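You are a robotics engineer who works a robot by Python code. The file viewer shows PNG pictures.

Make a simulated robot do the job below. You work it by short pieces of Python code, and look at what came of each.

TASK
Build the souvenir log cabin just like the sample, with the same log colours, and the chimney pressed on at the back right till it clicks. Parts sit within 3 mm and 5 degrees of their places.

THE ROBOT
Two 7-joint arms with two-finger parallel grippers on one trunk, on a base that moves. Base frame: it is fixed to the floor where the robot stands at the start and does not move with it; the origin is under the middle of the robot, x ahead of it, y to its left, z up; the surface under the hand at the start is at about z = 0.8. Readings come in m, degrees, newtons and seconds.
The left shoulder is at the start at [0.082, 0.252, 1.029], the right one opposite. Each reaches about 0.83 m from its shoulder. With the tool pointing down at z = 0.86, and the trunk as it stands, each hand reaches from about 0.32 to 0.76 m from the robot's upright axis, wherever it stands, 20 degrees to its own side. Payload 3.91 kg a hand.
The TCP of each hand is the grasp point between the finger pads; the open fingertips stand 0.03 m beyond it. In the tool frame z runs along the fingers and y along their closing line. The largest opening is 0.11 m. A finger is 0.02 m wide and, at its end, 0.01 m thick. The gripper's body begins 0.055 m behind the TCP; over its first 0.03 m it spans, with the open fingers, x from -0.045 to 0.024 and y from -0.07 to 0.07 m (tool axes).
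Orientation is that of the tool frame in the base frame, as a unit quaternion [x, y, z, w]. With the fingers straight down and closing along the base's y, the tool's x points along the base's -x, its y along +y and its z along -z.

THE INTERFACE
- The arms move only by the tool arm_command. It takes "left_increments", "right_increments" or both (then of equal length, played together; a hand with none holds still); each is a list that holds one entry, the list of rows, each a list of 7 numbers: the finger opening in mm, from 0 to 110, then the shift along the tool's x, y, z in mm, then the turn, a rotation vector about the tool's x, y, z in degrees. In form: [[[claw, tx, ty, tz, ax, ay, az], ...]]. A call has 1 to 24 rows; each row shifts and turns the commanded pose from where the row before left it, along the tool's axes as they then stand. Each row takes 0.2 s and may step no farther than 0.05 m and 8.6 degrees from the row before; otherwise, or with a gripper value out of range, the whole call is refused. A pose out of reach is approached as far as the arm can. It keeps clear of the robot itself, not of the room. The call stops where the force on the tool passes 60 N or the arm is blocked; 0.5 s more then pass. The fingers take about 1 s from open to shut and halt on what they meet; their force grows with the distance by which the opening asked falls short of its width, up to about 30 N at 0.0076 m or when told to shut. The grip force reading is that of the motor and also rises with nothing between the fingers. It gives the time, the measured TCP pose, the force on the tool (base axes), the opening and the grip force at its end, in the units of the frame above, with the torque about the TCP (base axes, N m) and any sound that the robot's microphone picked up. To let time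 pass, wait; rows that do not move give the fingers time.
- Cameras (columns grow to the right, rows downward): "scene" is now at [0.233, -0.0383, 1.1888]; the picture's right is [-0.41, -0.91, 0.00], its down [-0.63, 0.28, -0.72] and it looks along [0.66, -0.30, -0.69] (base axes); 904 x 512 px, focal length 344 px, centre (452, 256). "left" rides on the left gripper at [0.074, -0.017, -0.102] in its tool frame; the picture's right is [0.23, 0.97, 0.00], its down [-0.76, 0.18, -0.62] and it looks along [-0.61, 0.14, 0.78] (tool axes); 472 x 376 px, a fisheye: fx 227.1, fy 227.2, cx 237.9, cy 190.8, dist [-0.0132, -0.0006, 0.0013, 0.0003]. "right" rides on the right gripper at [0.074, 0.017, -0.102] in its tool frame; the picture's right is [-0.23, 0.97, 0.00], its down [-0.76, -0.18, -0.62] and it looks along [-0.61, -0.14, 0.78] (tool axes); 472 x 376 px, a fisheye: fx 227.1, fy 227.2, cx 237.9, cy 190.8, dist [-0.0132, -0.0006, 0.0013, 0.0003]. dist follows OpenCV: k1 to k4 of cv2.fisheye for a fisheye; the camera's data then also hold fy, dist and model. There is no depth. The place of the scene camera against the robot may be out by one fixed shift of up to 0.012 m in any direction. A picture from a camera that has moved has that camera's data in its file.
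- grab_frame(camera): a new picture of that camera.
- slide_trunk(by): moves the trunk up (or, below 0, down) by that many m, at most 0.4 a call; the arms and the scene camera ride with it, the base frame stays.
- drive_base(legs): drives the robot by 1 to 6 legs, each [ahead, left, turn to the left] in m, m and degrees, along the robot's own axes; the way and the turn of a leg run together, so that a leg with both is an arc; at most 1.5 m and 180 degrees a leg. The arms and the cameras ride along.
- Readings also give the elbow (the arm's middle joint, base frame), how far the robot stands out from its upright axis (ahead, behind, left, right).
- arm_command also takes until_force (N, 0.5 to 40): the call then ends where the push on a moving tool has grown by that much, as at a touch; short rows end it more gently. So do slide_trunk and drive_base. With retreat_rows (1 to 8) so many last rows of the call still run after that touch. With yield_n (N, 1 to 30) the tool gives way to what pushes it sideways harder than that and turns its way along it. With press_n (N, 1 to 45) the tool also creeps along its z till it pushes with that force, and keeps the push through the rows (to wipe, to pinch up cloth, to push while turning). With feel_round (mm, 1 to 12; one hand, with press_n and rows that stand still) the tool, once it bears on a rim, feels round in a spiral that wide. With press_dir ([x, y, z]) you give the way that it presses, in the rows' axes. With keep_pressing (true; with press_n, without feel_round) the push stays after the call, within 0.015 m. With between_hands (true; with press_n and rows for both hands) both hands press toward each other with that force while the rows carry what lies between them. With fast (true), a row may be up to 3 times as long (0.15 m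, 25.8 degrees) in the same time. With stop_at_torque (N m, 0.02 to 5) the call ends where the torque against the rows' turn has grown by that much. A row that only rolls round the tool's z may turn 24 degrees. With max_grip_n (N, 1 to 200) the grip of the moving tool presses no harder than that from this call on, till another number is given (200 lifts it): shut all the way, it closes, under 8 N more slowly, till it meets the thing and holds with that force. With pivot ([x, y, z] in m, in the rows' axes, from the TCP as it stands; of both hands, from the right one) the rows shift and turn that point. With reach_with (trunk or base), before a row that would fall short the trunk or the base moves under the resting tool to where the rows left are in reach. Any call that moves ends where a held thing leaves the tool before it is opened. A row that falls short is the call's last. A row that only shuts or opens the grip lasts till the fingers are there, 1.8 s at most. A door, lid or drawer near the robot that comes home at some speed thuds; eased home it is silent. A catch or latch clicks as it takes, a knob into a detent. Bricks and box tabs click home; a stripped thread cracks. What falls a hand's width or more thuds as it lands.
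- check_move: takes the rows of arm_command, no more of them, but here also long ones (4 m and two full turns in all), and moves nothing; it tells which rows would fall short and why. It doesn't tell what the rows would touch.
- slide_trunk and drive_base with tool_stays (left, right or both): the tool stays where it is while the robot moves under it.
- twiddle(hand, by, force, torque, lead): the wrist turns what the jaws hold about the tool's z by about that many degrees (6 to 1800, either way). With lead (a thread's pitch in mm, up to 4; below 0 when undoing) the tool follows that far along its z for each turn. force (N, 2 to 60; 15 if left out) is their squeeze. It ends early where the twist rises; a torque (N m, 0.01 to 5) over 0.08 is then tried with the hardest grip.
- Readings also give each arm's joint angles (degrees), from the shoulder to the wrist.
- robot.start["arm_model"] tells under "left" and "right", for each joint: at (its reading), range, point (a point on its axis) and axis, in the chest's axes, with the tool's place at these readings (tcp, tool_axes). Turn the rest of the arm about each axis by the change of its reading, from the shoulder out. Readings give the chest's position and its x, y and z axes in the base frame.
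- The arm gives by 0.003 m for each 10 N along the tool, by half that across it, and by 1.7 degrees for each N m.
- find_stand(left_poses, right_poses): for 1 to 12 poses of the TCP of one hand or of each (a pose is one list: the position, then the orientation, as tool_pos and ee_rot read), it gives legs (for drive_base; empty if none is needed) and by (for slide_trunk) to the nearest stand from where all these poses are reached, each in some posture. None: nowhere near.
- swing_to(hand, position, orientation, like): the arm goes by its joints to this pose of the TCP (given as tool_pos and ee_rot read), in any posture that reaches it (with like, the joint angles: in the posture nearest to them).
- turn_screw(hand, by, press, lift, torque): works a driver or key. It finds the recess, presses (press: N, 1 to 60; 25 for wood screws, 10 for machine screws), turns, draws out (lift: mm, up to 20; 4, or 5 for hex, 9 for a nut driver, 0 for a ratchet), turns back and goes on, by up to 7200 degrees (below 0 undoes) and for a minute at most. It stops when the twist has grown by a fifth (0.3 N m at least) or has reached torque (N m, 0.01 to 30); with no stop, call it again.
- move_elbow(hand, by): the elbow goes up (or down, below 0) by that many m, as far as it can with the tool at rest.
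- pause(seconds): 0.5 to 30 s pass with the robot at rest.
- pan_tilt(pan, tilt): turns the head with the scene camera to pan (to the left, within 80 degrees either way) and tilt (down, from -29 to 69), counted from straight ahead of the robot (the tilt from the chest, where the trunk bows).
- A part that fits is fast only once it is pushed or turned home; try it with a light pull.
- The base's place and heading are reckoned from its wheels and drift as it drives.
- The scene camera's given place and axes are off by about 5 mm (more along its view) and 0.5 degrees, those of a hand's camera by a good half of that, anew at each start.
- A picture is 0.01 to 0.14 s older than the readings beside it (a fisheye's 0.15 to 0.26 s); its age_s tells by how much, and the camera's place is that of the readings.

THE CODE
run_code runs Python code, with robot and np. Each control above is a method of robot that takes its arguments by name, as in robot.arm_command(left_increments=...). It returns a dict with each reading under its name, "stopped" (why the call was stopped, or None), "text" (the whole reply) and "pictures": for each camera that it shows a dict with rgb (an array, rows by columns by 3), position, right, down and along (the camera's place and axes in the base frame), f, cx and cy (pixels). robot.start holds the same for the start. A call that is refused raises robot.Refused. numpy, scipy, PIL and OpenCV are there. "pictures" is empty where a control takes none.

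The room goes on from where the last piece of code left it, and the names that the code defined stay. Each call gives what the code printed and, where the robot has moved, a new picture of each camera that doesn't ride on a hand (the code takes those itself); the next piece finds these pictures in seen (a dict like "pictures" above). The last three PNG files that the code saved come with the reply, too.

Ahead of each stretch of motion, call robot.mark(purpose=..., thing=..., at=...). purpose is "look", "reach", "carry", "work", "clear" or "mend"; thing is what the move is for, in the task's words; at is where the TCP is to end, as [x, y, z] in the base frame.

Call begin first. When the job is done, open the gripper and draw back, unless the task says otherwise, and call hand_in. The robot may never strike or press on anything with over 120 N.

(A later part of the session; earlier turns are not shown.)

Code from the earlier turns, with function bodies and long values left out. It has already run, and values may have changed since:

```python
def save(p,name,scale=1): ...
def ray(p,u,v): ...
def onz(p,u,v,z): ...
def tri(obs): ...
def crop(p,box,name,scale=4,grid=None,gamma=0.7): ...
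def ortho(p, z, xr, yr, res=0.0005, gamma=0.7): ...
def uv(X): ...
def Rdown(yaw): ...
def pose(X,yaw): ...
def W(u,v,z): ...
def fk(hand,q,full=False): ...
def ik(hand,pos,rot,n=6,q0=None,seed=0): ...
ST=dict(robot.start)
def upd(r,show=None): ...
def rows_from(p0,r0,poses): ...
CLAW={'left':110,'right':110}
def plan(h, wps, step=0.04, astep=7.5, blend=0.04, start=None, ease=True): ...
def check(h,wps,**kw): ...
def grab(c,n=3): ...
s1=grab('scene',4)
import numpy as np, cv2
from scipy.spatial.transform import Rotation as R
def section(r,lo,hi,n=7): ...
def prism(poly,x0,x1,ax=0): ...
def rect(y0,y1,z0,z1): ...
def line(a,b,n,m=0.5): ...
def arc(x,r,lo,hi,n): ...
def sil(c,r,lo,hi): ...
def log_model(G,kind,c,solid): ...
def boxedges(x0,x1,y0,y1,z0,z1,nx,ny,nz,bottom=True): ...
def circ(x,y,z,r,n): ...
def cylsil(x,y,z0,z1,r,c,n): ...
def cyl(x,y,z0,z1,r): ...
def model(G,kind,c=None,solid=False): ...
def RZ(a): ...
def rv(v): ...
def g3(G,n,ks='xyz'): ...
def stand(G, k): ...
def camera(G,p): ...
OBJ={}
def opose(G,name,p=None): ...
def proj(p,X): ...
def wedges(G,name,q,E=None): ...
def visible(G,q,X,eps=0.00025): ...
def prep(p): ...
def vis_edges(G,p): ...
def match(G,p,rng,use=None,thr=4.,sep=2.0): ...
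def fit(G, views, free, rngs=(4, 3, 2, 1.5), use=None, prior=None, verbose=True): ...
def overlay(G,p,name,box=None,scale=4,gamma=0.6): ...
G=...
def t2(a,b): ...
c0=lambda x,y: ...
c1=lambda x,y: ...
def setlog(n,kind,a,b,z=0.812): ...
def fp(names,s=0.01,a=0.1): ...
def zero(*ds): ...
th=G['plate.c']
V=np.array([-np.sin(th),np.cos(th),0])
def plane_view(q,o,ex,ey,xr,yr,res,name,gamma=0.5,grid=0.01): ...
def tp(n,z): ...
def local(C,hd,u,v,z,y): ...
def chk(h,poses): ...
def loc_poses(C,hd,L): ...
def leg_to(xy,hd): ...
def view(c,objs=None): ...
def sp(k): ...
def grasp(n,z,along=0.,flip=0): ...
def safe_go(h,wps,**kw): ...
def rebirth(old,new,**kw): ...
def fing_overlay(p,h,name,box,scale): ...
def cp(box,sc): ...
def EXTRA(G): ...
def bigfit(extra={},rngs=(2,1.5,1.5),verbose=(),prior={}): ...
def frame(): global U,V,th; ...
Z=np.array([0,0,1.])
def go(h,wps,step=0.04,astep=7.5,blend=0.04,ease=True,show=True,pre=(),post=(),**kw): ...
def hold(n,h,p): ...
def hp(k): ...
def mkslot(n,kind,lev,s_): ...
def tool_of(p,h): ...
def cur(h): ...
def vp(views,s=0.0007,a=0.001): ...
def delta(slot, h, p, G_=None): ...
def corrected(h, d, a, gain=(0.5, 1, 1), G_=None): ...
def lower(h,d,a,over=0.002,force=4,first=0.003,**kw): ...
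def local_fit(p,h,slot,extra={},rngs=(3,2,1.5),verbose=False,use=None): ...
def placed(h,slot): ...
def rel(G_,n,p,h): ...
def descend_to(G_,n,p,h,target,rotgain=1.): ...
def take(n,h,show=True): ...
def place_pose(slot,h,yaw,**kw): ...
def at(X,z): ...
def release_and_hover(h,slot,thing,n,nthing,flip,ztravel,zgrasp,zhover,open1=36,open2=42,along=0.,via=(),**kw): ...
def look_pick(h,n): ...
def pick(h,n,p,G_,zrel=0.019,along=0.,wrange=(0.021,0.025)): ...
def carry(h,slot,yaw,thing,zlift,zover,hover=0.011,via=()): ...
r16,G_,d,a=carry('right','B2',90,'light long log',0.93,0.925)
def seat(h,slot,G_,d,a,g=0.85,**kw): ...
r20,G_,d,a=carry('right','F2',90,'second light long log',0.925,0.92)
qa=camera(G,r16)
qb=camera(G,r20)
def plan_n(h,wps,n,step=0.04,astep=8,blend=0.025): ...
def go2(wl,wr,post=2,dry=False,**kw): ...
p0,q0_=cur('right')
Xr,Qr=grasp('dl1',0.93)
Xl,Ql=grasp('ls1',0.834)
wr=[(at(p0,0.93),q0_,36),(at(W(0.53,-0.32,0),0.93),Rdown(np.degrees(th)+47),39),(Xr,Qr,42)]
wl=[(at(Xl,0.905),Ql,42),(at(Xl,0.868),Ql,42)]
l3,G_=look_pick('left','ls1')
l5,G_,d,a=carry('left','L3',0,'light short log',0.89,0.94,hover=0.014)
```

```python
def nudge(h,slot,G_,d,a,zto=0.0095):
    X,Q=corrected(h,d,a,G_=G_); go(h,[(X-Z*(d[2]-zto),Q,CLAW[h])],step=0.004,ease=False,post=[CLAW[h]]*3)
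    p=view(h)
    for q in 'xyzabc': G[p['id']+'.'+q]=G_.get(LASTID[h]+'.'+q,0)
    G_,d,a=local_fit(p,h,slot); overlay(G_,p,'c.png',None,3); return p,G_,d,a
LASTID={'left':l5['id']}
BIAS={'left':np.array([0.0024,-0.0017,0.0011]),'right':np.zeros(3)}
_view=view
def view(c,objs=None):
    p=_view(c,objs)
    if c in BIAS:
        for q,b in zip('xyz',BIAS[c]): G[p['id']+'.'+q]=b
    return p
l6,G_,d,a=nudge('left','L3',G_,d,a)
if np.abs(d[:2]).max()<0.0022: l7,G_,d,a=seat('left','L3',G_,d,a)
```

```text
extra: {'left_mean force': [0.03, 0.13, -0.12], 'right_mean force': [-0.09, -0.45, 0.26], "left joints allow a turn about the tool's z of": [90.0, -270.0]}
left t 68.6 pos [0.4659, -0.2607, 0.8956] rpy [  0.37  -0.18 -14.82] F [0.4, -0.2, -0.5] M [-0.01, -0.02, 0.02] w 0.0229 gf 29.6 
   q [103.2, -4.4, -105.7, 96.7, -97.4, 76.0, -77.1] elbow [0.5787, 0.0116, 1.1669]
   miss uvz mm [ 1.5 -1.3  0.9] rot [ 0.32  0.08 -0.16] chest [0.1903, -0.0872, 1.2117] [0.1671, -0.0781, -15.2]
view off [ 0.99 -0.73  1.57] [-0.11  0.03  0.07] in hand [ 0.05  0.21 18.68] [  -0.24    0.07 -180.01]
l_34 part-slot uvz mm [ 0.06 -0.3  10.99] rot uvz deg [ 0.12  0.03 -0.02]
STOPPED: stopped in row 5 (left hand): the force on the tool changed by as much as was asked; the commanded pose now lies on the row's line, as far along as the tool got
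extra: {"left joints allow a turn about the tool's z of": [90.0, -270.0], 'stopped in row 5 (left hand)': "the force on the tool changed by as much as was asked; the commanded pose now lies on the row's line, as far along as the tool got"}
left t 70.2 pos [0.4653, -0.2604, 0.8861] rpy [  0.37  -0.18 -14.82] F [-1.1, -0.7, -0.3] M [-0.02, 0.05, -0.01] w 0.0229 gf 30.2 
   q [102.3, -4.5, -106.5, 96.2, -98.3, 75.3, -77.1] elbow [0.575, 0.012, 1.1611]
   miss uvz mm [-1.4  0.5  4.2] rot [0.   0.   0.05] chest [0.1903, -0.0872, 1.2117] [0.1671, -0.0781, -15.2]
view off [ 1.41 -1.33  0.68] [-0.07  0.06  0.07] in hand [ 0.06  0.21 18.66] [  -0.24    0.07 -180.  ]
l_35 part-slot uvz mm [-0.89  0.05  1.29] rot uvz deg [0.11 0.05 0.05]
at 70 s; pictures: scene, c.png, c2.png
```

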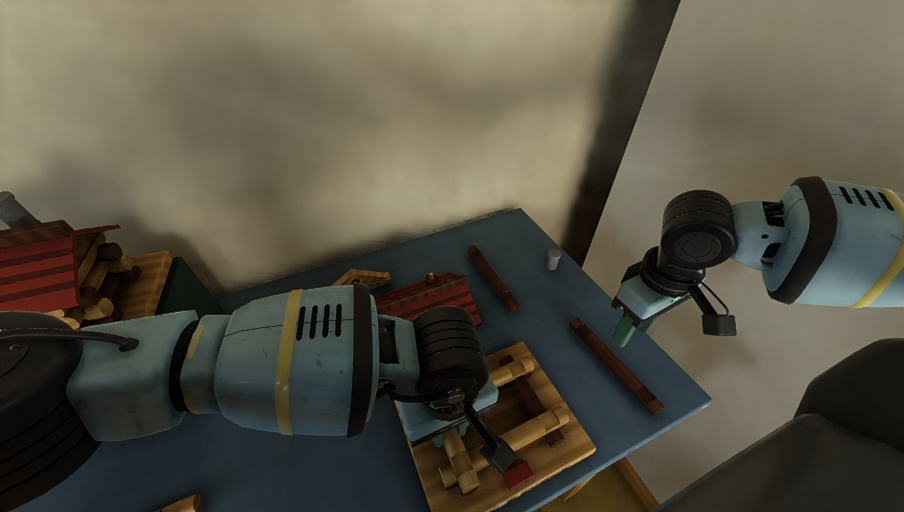

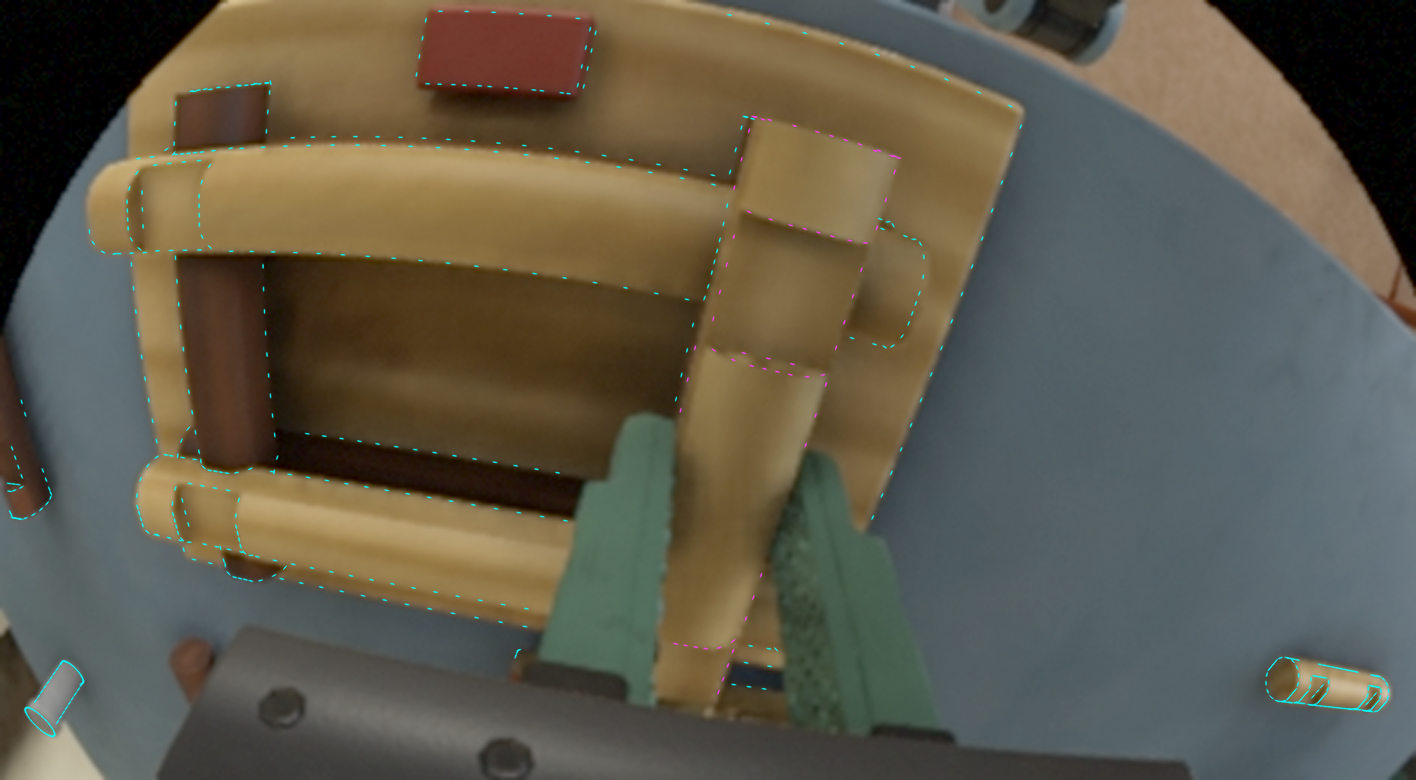

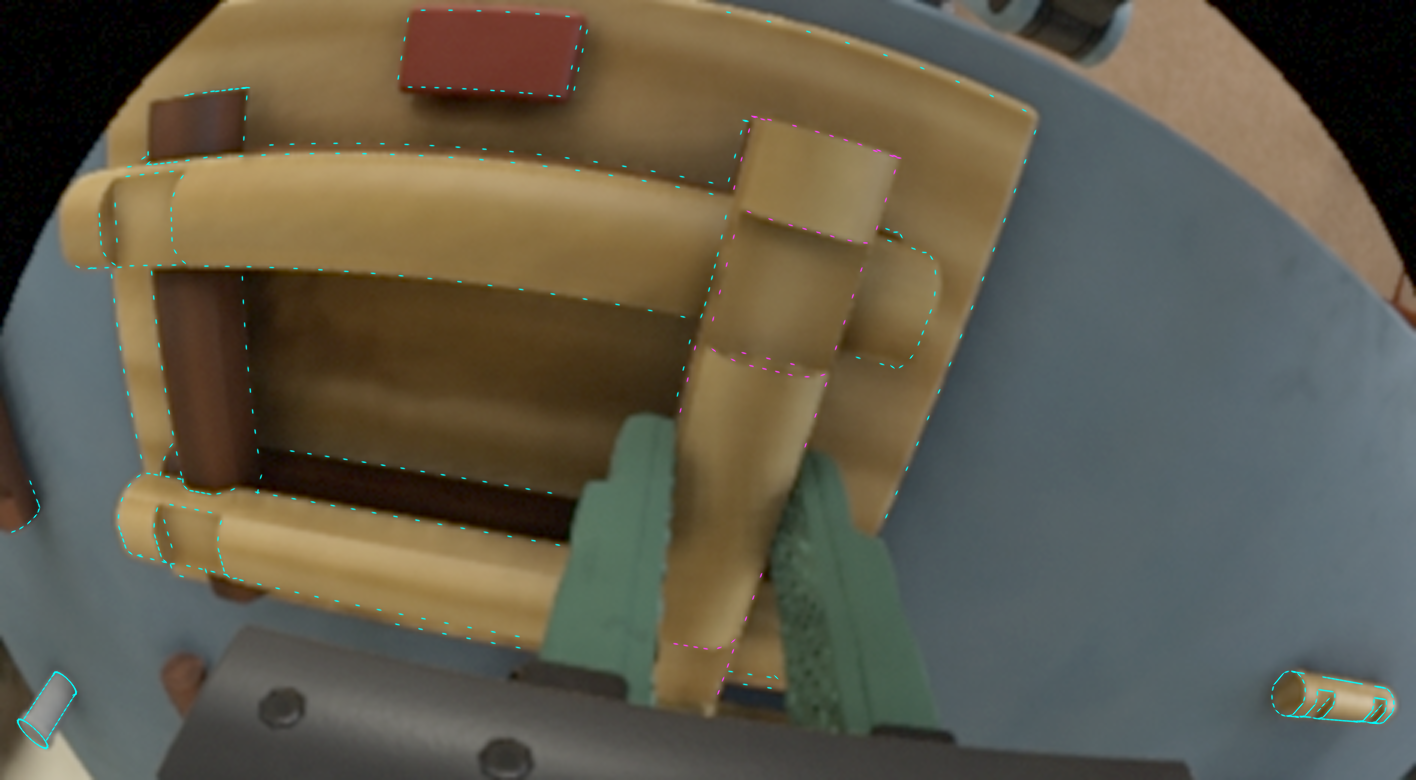

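```python
BIAS['left']=np.array([0.0018,-0.0014,0.0011])
l8,G_=release_and_hover('left','L3','light short log','ls2','second light short log',0,0.935,0.834,0.868)
s9=view('scene'); overlay(G,s9,'c.png',(380,320,640,512),6)
```

```text
turn [-0. -0. 90.]
16 rows: every row is in reach
extra: {'left_mean force': [0.06, 0.54, 0.21], 'right_mean force': [0.0, -0.18, 0.04], "left joints allow a turn about the tool's z of": [90.0, -270.0]}
   miss uvz mm [ 0.1  0.  -0. ] rot [-0.    0.01  0.01] chest [0.1904, -0.0872, 1.2117] [0.1671, -0.0781, -15.2]
extra: {'left_mean force': [-0.12, -0.05, -0.46], 'right_mean force': [-0.49, 0.09, -0.22], "left joints allow a turn about the tool's z of": [140.0, -210.0]}
left t 74.6 pos [0.6471, 0.1173, 0.8688] rpy [-0.25  0.05 74.98] F [0.3, 0.0, -0.2] M [0.03, 0.0, 0.01] w 0.0419 gf 0.0 
   q [103.8, 61.8, -110.7, 114.0, -103.2, 68.1, -34.7] elbow [0.5223, 0.3744, 1.1785]
   miss uvz mm [ 2.8 -1.6 -0.8] rot [-0.13 -0.21 -0.1 ] chest [0.1917, -0.0879, 1.2105] [0.1671, -0.0781, -15.2]
med|e| {'l_36': (0.2, 107)}
l_36.x 1.11(1.43); l_36.y -0.96(1.42); l_36.z 0.62(0.36); l_36.a 0.02(0.11); l_36.b -0.00(0.11); l_36.c 0.01(0.11); ls2.x 645.32(1.43); ls2.y 118.13(1.42); ls2.c 74.98(0.17)
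TCP in ls2 [-2.   -3.31 52.35] [-0.2  0.1 -0. ]
at 75 s; pictures: scene, c2.png, c.png
```

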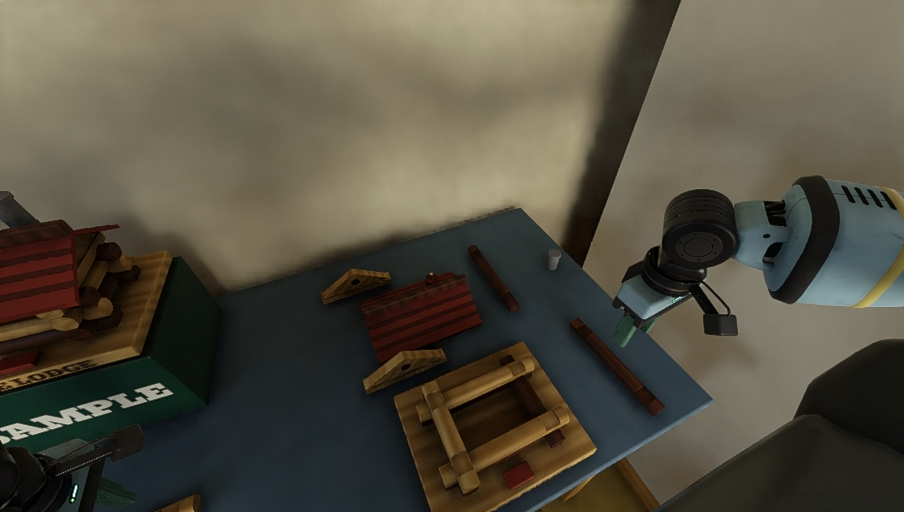

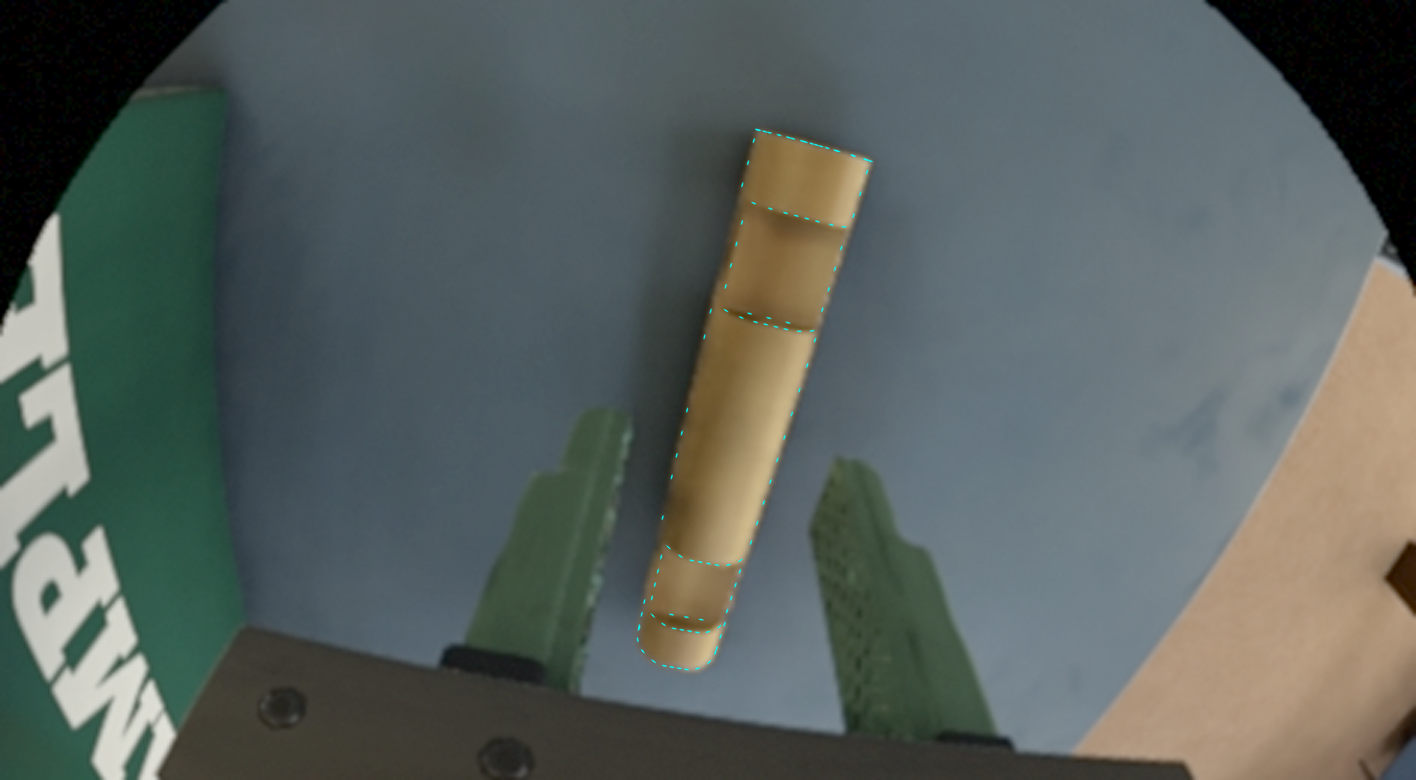

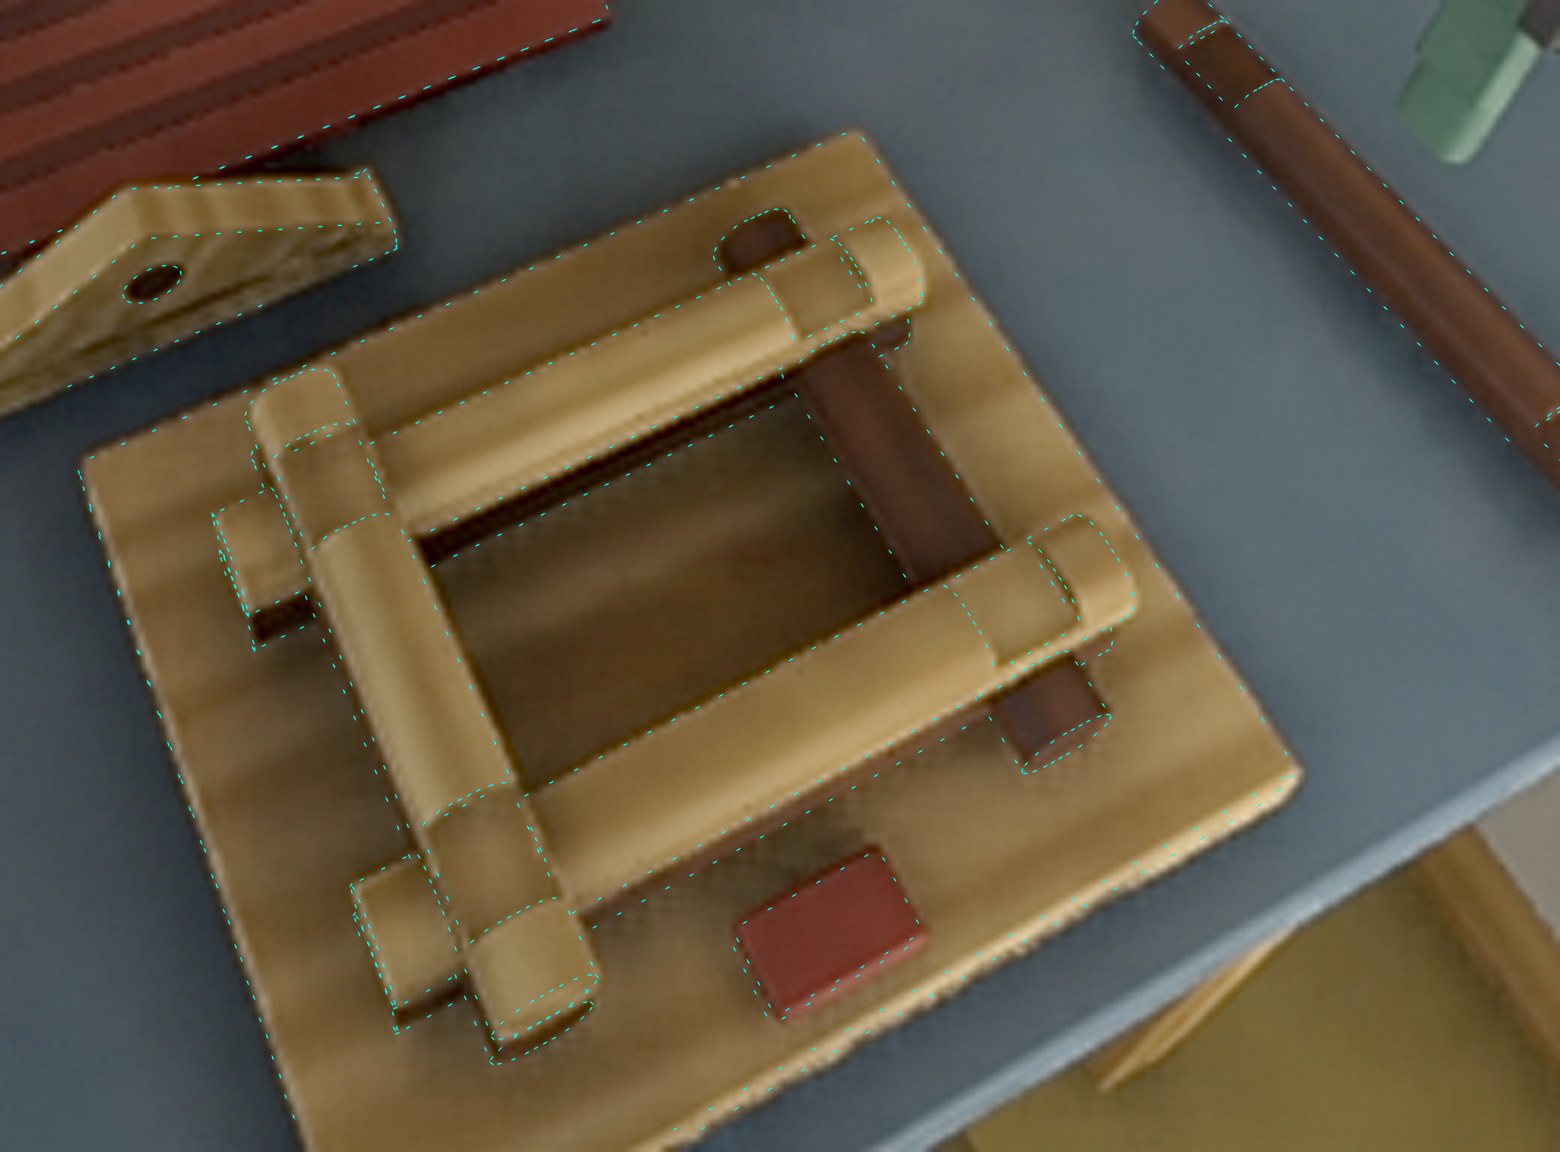

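```python
def take(n,h,show=True):
    p=view(h); p['skip']=[n]
    if sum(len(m[1]) for m in match(G,p,3))>60: fit(G,[p],vp([p],0.001,0.001),rngs=(4,3,2,1.5),verbose=False)
    p['skip']=[]
    d,a=rel(G,n,p,h); k=hold(n,h,p)
    OBJ['_t']=dict(kind='short',par='tool',hand=h); Mt,tt=opose(G,'_t',p); tl=np.diag([1.,-1,-1])@Mt.T@(opose(G,n)[1]-tt); G[k+'.x'],G[k+'.z']=tl[0],tl[2]
    fit(G,[p],hp(k),rngs=(4,3,2,1.5),use=[k])
    if show: overlay(G,p,'c.png',None,3)
    return p
l9=pick('left','ls2',l8,G_)
def as_from(C,hd,L):
    x,y,h=ST['robot x, y, heading']; Q=R.from_euler('z',h-(np.degrees(th)+hd),degrees=True); c=W(C[0],C[1],0)
    return [(Q.apply(p-c)+[x,y,0],Q*q) for p,q in L]
OBJ['ROOF']=dict(kind='roof',par='plate',at=lambda G:((0,0,G['zs']+5*G['step']+G['rdz']),np.pi/2)); G['rdz']=0.003
Mr,tr_=opose(G,'ROOF'); peg=tr_+Mr@[G['px'],G['py'],G['pz']]; print('roof base z',tr_[2],'peg',uv(peg))
LL=[grasp('ls2',0.9),grasp('R3',0.94),grasp('R3',0.885),grasp('R3',0.94),grasp('g2',0.94,0,180),grasp('g2',0.86,0,180),grasp('g2',0.97,0,180),grasp('L5',0.98),grasp('L5',0.93)]
LR=[grasp('dl1',0.87),grasp('dl1',0.834),grasp('dl1',0.94),grasp('F4',0.94),grasp('F4',0.897),grasp('F4',0.95),grasp('dl2',0.93),grasp('dl2',0.834),grasp('B4',0.94),grasp('g1',0.95),grasp('g1',0.86),grasp('R5',0.98),grasp('R5',0.93),grasp('R5',0.99),grasp('roof',0.95),grasp('roof',0.888),grasp('ROOF',1.04),grasp('ROOF',0.975),grasp('chim',0.95),grasp('chim',0.85),(at(peg,1.04),Rdown(-15))]
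for C,hd in (((0.245,-0.05),-15),((0.25,-0.06),-18),((0.26,-0.05),-18),((0.24,-0.07),-13)):
    print(C,hd); chk('left',as_from(C,hd,LL[1:])); chk('right',as_from(C,hd,LR))
```

```text
TCP in ls2 [-2.   -3.31 52.35] [-0.2  0.1 -0. ]
4 rows: every row is in reach
extra: {'left_mean force': [-0.02, 0.01, -0.2], 'right_mean force': [-0.09, 0.14, 0.04], "left joints allow a turn about the tool's z of": [140.0, -210.0]}
left t 76.4 pos [0.644, 0.1198, 0.8342] rpy [ 0.11 -0.23 74.89] F [-1.0, -0.2, -0.2] M [0.0, 0.02, -0.02] w 0.0227 gf 30.7 
   q [99.8, 60.4, -111.6, 111.5, -106.1, 64.9, -34.4] elbow [0.5268, 0.3682, 1.1612]
   miss uvz mm [-0.7  0.7 -0.1] rot [ 0.1   0.29 -0.02] chest [0.1918, -0.0879, 1.2105] [0.1671, -0.0781, -15.2]
TCP in ls2 [ 0.46 -0.13 19.31] [ 0.28 -0.08 -0.02]
expected in hand [ 1.3672 -2.0607 18.1951] [-0.2798  0.0762  0.0002]
med|e| {'l_38': (0.23, 66)}
hls2.x -0.05(0.09); hls2.y 0.20(0.16); hls2.z 19.28(0.30); hls2.c -180.15(0.16); hls2.a -0.39(1.06); hls2.b 0.28(0.22)
roof base z 0.8925721823933291 peg [ 0.5532 -0.2458  0.9464]
(0.245, -0.05) -15
left hand would fall short: row 4, 5, 6, 7 (row 4: joint 7 at its end (1 is at the shoulder); short by 0.103 m and 22.0 degrees; another posture of the arm reaches the last pose; with reach_with the robot looks for a place from which the rows are in reach)
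every row is in reach
(0.25, -0.06) -18
left hand would fall short: row 4, 5, 6, 7 (row 4: joint 7 at its end (1 is at the shoulder); short by 0.095 m and 20.0 degrees; another posture of the arm reaches the last pose; with reach_with the robot looks for a place from which the rows are in reach)
every row is in reach
(0.26, -0.05) -18
left hand would fall short: row 4, 5, 6, 7 (row 4: joint 7 at its end (1 is at the shoulder); short by 0.09 m and 19.0 degrees; another posture of the arm reaches the last pose; with reach_with the robot looks for a place from which the rows are in reach)
every row is in reach
(0.24, -0.07) -13
left hand would fall short: row 4, 5, 6, 7 (row 4: joint 7 at its end (1 is at the shoulder); short by 0.109 m and 23.0 degrees; another posture of the arm reaches the last pose; with reach_with the robot looks for a place from which the rows are in reach)
every row is in reach
at 76 s; pictures: scene, c.png
```

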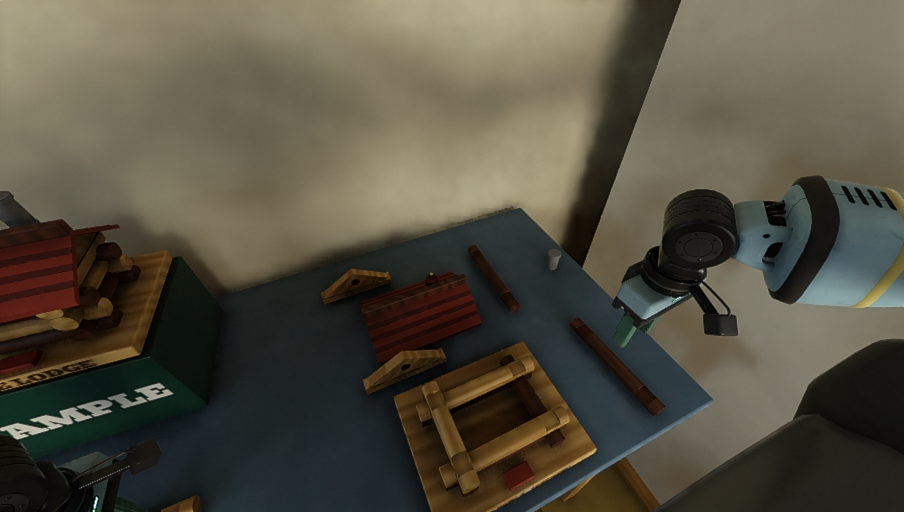

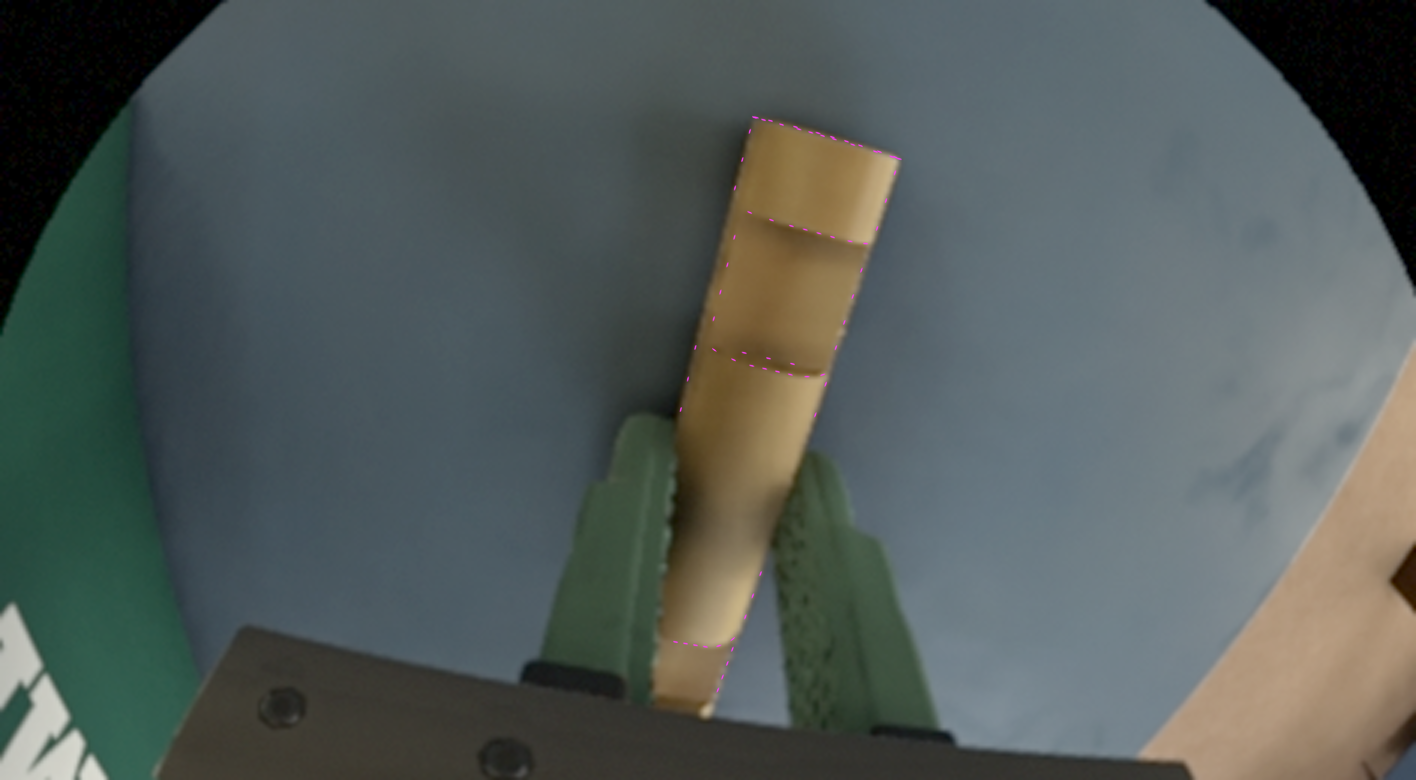

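```python
q1=camera(G,s1)
print('box',uv(onz(q1,326,275,G['zt'])),uv(onz(q1,207,283,G['zt'])),uv(onz(q1,340,214,G['zt'])))
cS=cp((145,85),8); cT=cp((40,0),5)
print('plateFR',uv(t2(cT(1108,650),cS(1232,1007))),'plateFL',uv(t2(cT(183,692),cS(163,1063))),'eaveR',uv(t2(cT(955,353),cS(1068,703))),'eaveL',uv(t2(cT(100,378),cS(107,742))))
LL=[grasp('R3',0.94),grasp('R3',0.885),grasp('R3',0.94),grasp('g2',0.94),grasp('g2',0.855),grasp('g2',0.97),grasp('L5',0.98),grasp('L5',0.93)]
for C,hd in (((0.235,-0.045),-14),((0.245,-0.05),-15),((0.25,-0.06),-18),((0.26,-0.05),-16)):
    print(C,hd); chk('left',as_from(C,hd,LL))
chk('right',as_from((0.26,-0.05),-16,LR));
```

```text
box [0.7464 0.2113 0.8039] [0.7667 0.4716 0.8039] [0.9741 0.195  0.8039]
plateFR [0.7462 0.2158 0.9861] plateFL [0.7716 0.463  0.983 ] eaveR [0.7714 0.2335 1.0551] eaveL [0.7919 0.4432 1.055 ]
(0.235, -0.045) -14
every row is in reach
(0.245, -0.05) -15
every row is in reach
(0.25, -0.06) -18
every row is in reach
(0.26, -0.05) -16
every row is in reach
every row is in reach
at 76 s; pictures: scene
```

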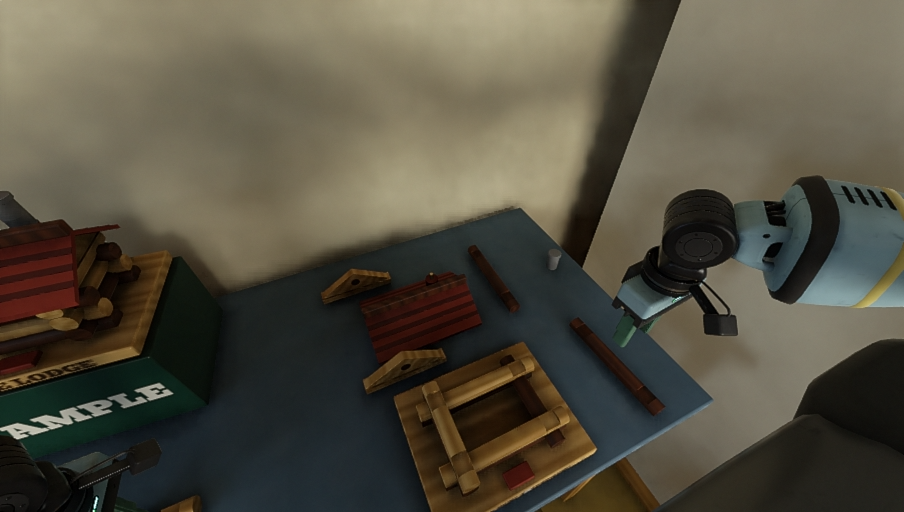

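```python
C,hd=(0.241,-0.05),-15.5
X,Q=place_pose('R3','left',0); p0,q0_=cur('left')
(Xp,Qp),=as_from(C,hd,[(at(X,0.94)+V*0.03,Q)]); print(uv(Xp))
robot.mark(purpose='carry',thing='second light short log',at=X.tolist())
safe_go('left',[(at(p0,0.90),q0_,0),(Xp,Qp,0)],step=0.035,astep=8,blend=0.025)
leg=leg_to(W(*C,0),np.degrees(th)+hd); print(leg)
r=upd(robot.drive_base(legs=[leg]),'left'); print(r['text'])
STAND=2
upd(robot.pause(seconds=0.5))
s10=view('scene'); l10=view('left'); r23=view('right')
fit(G,[l10,r23],{**sp(2),**vp([l10,r23],0.001)},rngs=(5,4,3,2,1.5))
overlay(G,l10,'c.png',None,3); overlay(G,r23,'c2.png',None,3); delta('R3','left',l10)
```

```text
[ 0.4995 -0.1431  0.94  ]
16 rows: every row is in reach
extra: {"left joints allow a turn about the tool's z of": [110.0, -230.0]}
left t 80.2 pos [0.4436, -0.2689, 0.9402] rpy [-0.   -0.46  0.23] F [-0.3, -0.5, -0.5] M [0.0, 0.04, 0.0] w 0.0227 gf 29.6 
   q [106.3, -5.8, -100.8, 100.2, -94.8, 80.3, -58.0] elbow [0.5745, 0.0044, 1.181]
   miss uvz mm [-1.  -0.9 -1.8] rot [-0.05 -0.11 -0.2 ] chest [0.1918, -0.0878, 1.2107] [0.1671, -0.078, -15.2]
[0.06147085084995595, -0.00978815555147102, -15.335718029195]
left t 81.9 pos [0.4375, -0.3664, 0.9396] rpy [ -0.08  -0.24 -15.06] F [0.3, -0.2, -0.5] M [0.02, -0.01, 0.01] w 0.0227 gf 30.1 
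   q [106.3, -5.7, -100.8, 100.2, -94.8, 80.2, -57.9] elbow [0.6353, -0.1375, 1.1861]
time_s: 81.9
left_tool_pos: [0.4375, -0.3664, 0.9396]
left_ee_rot: [0.131, 0.991, -0.001, 0.002]
left_ft_force: [0.3, -0.2, -0.5]
left_moment: [0.02, -0.01, 0.01]
left_gripper_width: 0.0227
left_finger_force: 30.1
left_joint angles: [106.3, -5.7, -100.8, 100.2, -94.8, 80.2, -57.9]
left_elbow: [0.6353, -0.1375, 1.1861]
right_tool_pos: [0.2992, -0.6414, 0.931]
right_ee_rot: [0.231, 0.973, 0.0, -0.001]
right_ft_force: [1.1, 0.5, 0.0]
right_moment: [-0.01, 0.03, 0.0]
right_gripper_width: 0.0418
right_finger_force: 0.1
right_joint angles: [57.9, 86.7, -54.0, 125.7, 79.2, -79.6, 35.2]
right_elbow: [-0.0037, -0.6558, 1.1824]
trunk travel left (down, up): [-0.461, 0.053]
robot x, y, heading: [0.2232, -0.1116, -30.7]
stands out: [0.43, 0.28, 0.312, 0.652]
chest position: [0.2424, -0.1265, 1.2113]
chest axes: [[0.8146, -0.4821, -0.3226], [0.5093, 0.8606, 0.0], [0.2776, -0.1643, 0.9466]]
head pan, tilt: [-24.2, 43.9]
extra: {'left_mean force': [-0.11, 0.3, -0.62], 'right_mean force': [0.28, -0.02, -0.08]}
med|e| {'l_40': (0.31, 646), 'r_41': (0.31, 364)}
st2.x 0.63(0.73); st2.y 0.41(0.73); st2.c -0.01(0.05); st2.z -0.31(0.41); l_40.x 0.96(0.73); l_40.y -2.06(0.73); l_40.z 0.52(0.43); l_40.a -0.01(0.04); l_40.b 0.01(0.05); l_40.c 0.01(0.05); r_41.x 0.85(0.73); r_41.y 0.67(0.73); r_41.z -0.67(0.52); r_41.a 0.00(0.05); r_41.b 0.01(0.05); r_41.c -0.02(0.05)
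l_40 part-slot uvz mm [ 0.49 29.83 53.83] rot uvz deg [-0.44 -0.02 -0.22]
at 82 s; pictures: scene, c.png, c2.png
```

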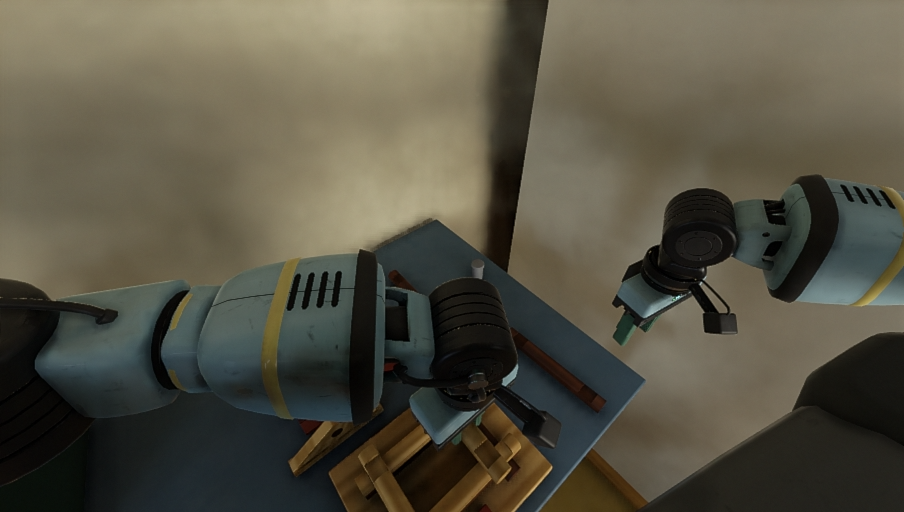

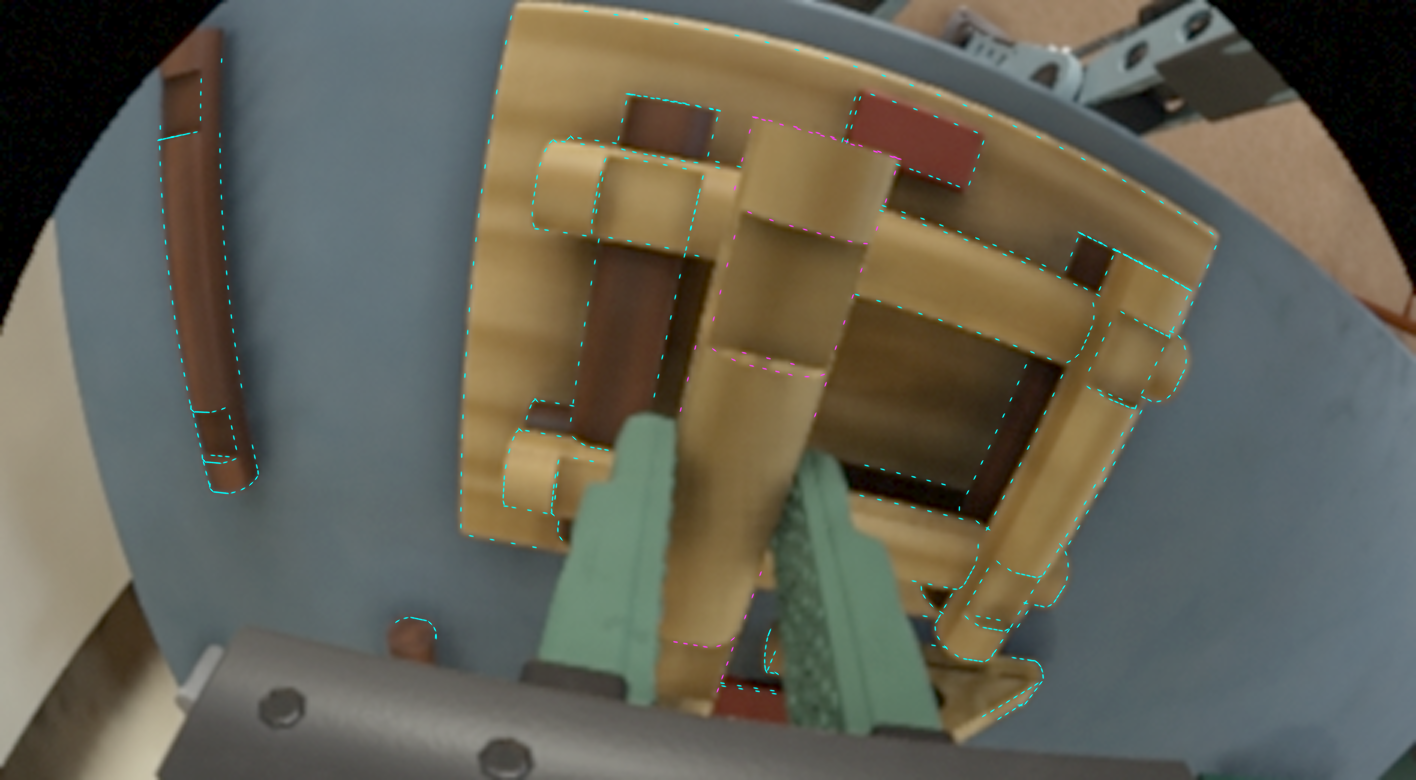

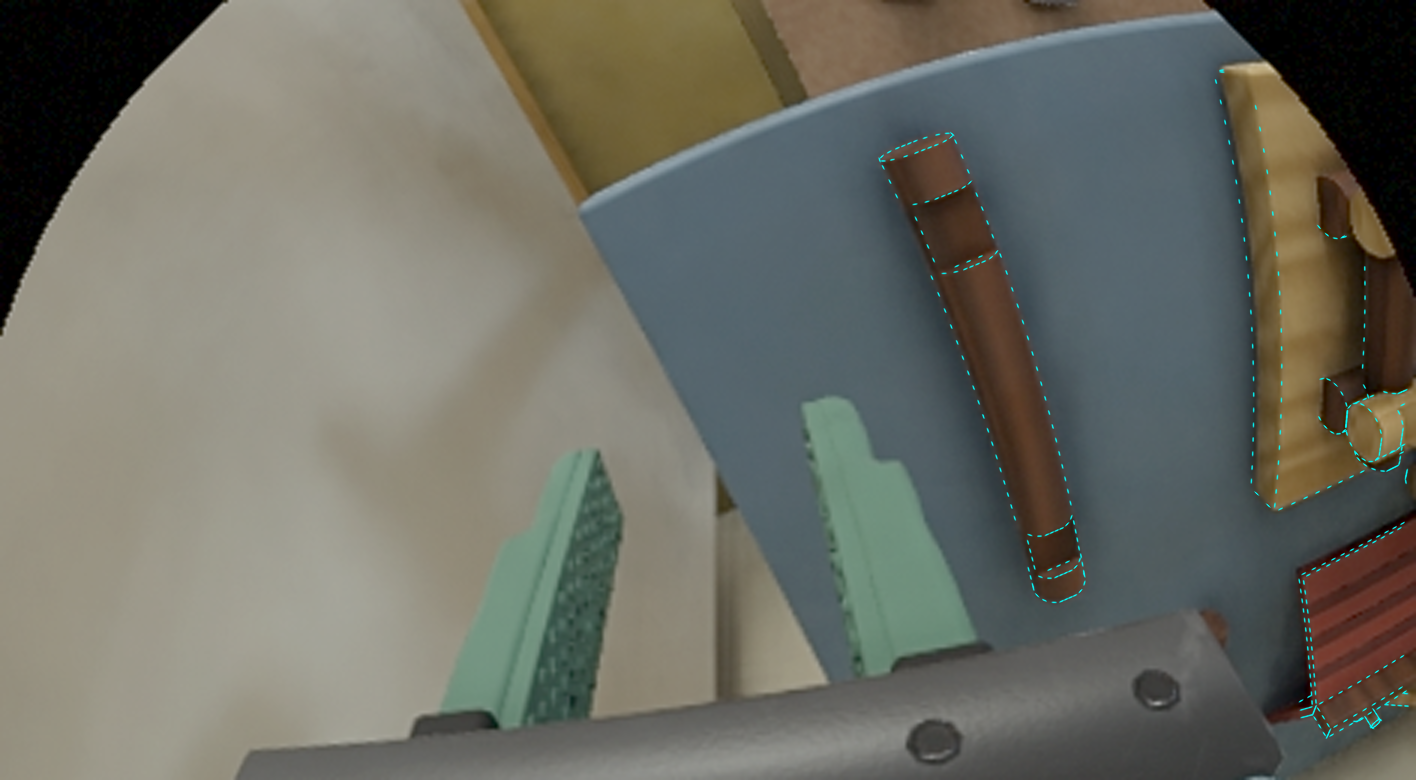

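```python
d,a=delta('R3','left',l10); X,Q=corrected('left',d,a)
safe_go('left',[(X-Z*(d[2]-0.035),Q,0),(X-Z*(d[2]-0.0115),Q,0)],step=0.02,blend=0.012,post=[0,0,0])
l11=view('left'); G_,d,a=local_fit(l11,'left','R3'); overlay(G_,l11,'c.png',None,3)
if np.abs(d[:2]).max()<0.0025: l12,G_,d,a=seat('left','R3',G_,d,a)
```

```text
l_40 part-slot uvz mm [ 0.49 29.83 53.83] rot uvz deg [-0.44 -0.02 -0.22]
4 rows: every row is in reach
extra: {'left_mean force': [-0.14, 0.19, -0.31], 'right_mean force': [0.23, 0.02, 0.03], "left joints allow a turn about the tool's z of": [110.0, -250.0]}
left t 83.8 pos [0.4299, -0.3974, 0.8965] rpy [ -0.2   -0.26 -15.06] F [-1.1, 0.1, -0.4] M [-0.01, 0.04, 0.01] w 0.0227 gf 29.8 
   q [101.8, -11.0, -104.4, 90.5, -97.6, 77.3, -61.3] elbow [0.6126, -0.1594, 1.1592]
   miss uvz mm [ 1.6 -1.2 -1.1] rot [-0.17 -0.08 -0.27] chest [0.2422, -0.1264, 1.2114] [0.2233, -0.1117, -30.7]
view off [ 0.38 -0.88  0.32] [-0.17  0.05 -0.01] in hand [-0.14  0.25 19.36] [  -0.39    0.31 -180.17]
l_42 part-slot uvz mm [ 0.87 -0.55 10.09] rot uvz deg [-0.55 -0.05 -0.3 ]
STOPPED: stopped in row 6 (left hand): the force on the tool changed by as much as was asked; the commanded pose now lies on the row's line, as far along as the tool got
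extra: {"left joints allow a turn about the tool's z of": [110.0, -250.0], 'stopped in row 6 (left hand)': "the force on the tool changed by as much as was asked; the commanded pose now lies on the row's line, as far along as the tool got"}
left t 85.5 pos [0.4279, -0.3949, 0.8875] rpy [  0.38  -0.3  -14.71] F [-0.7, -0.1, 0.4] M [0.01, 0.02, -0.01] w 0.0227 gf 30.1 
   q [100.9, -11.3, -105.2, 89.8, -98.0, 77.0, -61.1] elbow [0.6087, -0.158, 1.1553]
   miss uvz mm [-1.4  0.8  2.8] rot [0.24 0.11 0.09] chest [0.2422, -0.1263, 1.2113] [0.2233, -0.1117, -30.7]
view off [ 1.32 -1.05  0.52] [-0.19  0.07  0.04] in hand [-0.11  0.17 19.33] [  -0.39    0.34 -180.17]
l_43 part-slot uvz mm [-0.45  0.8   1.03] rot uvz deg [-0.15  0.14  0.05]
at 86 s; pictures: scene, c.png, c2.png
```

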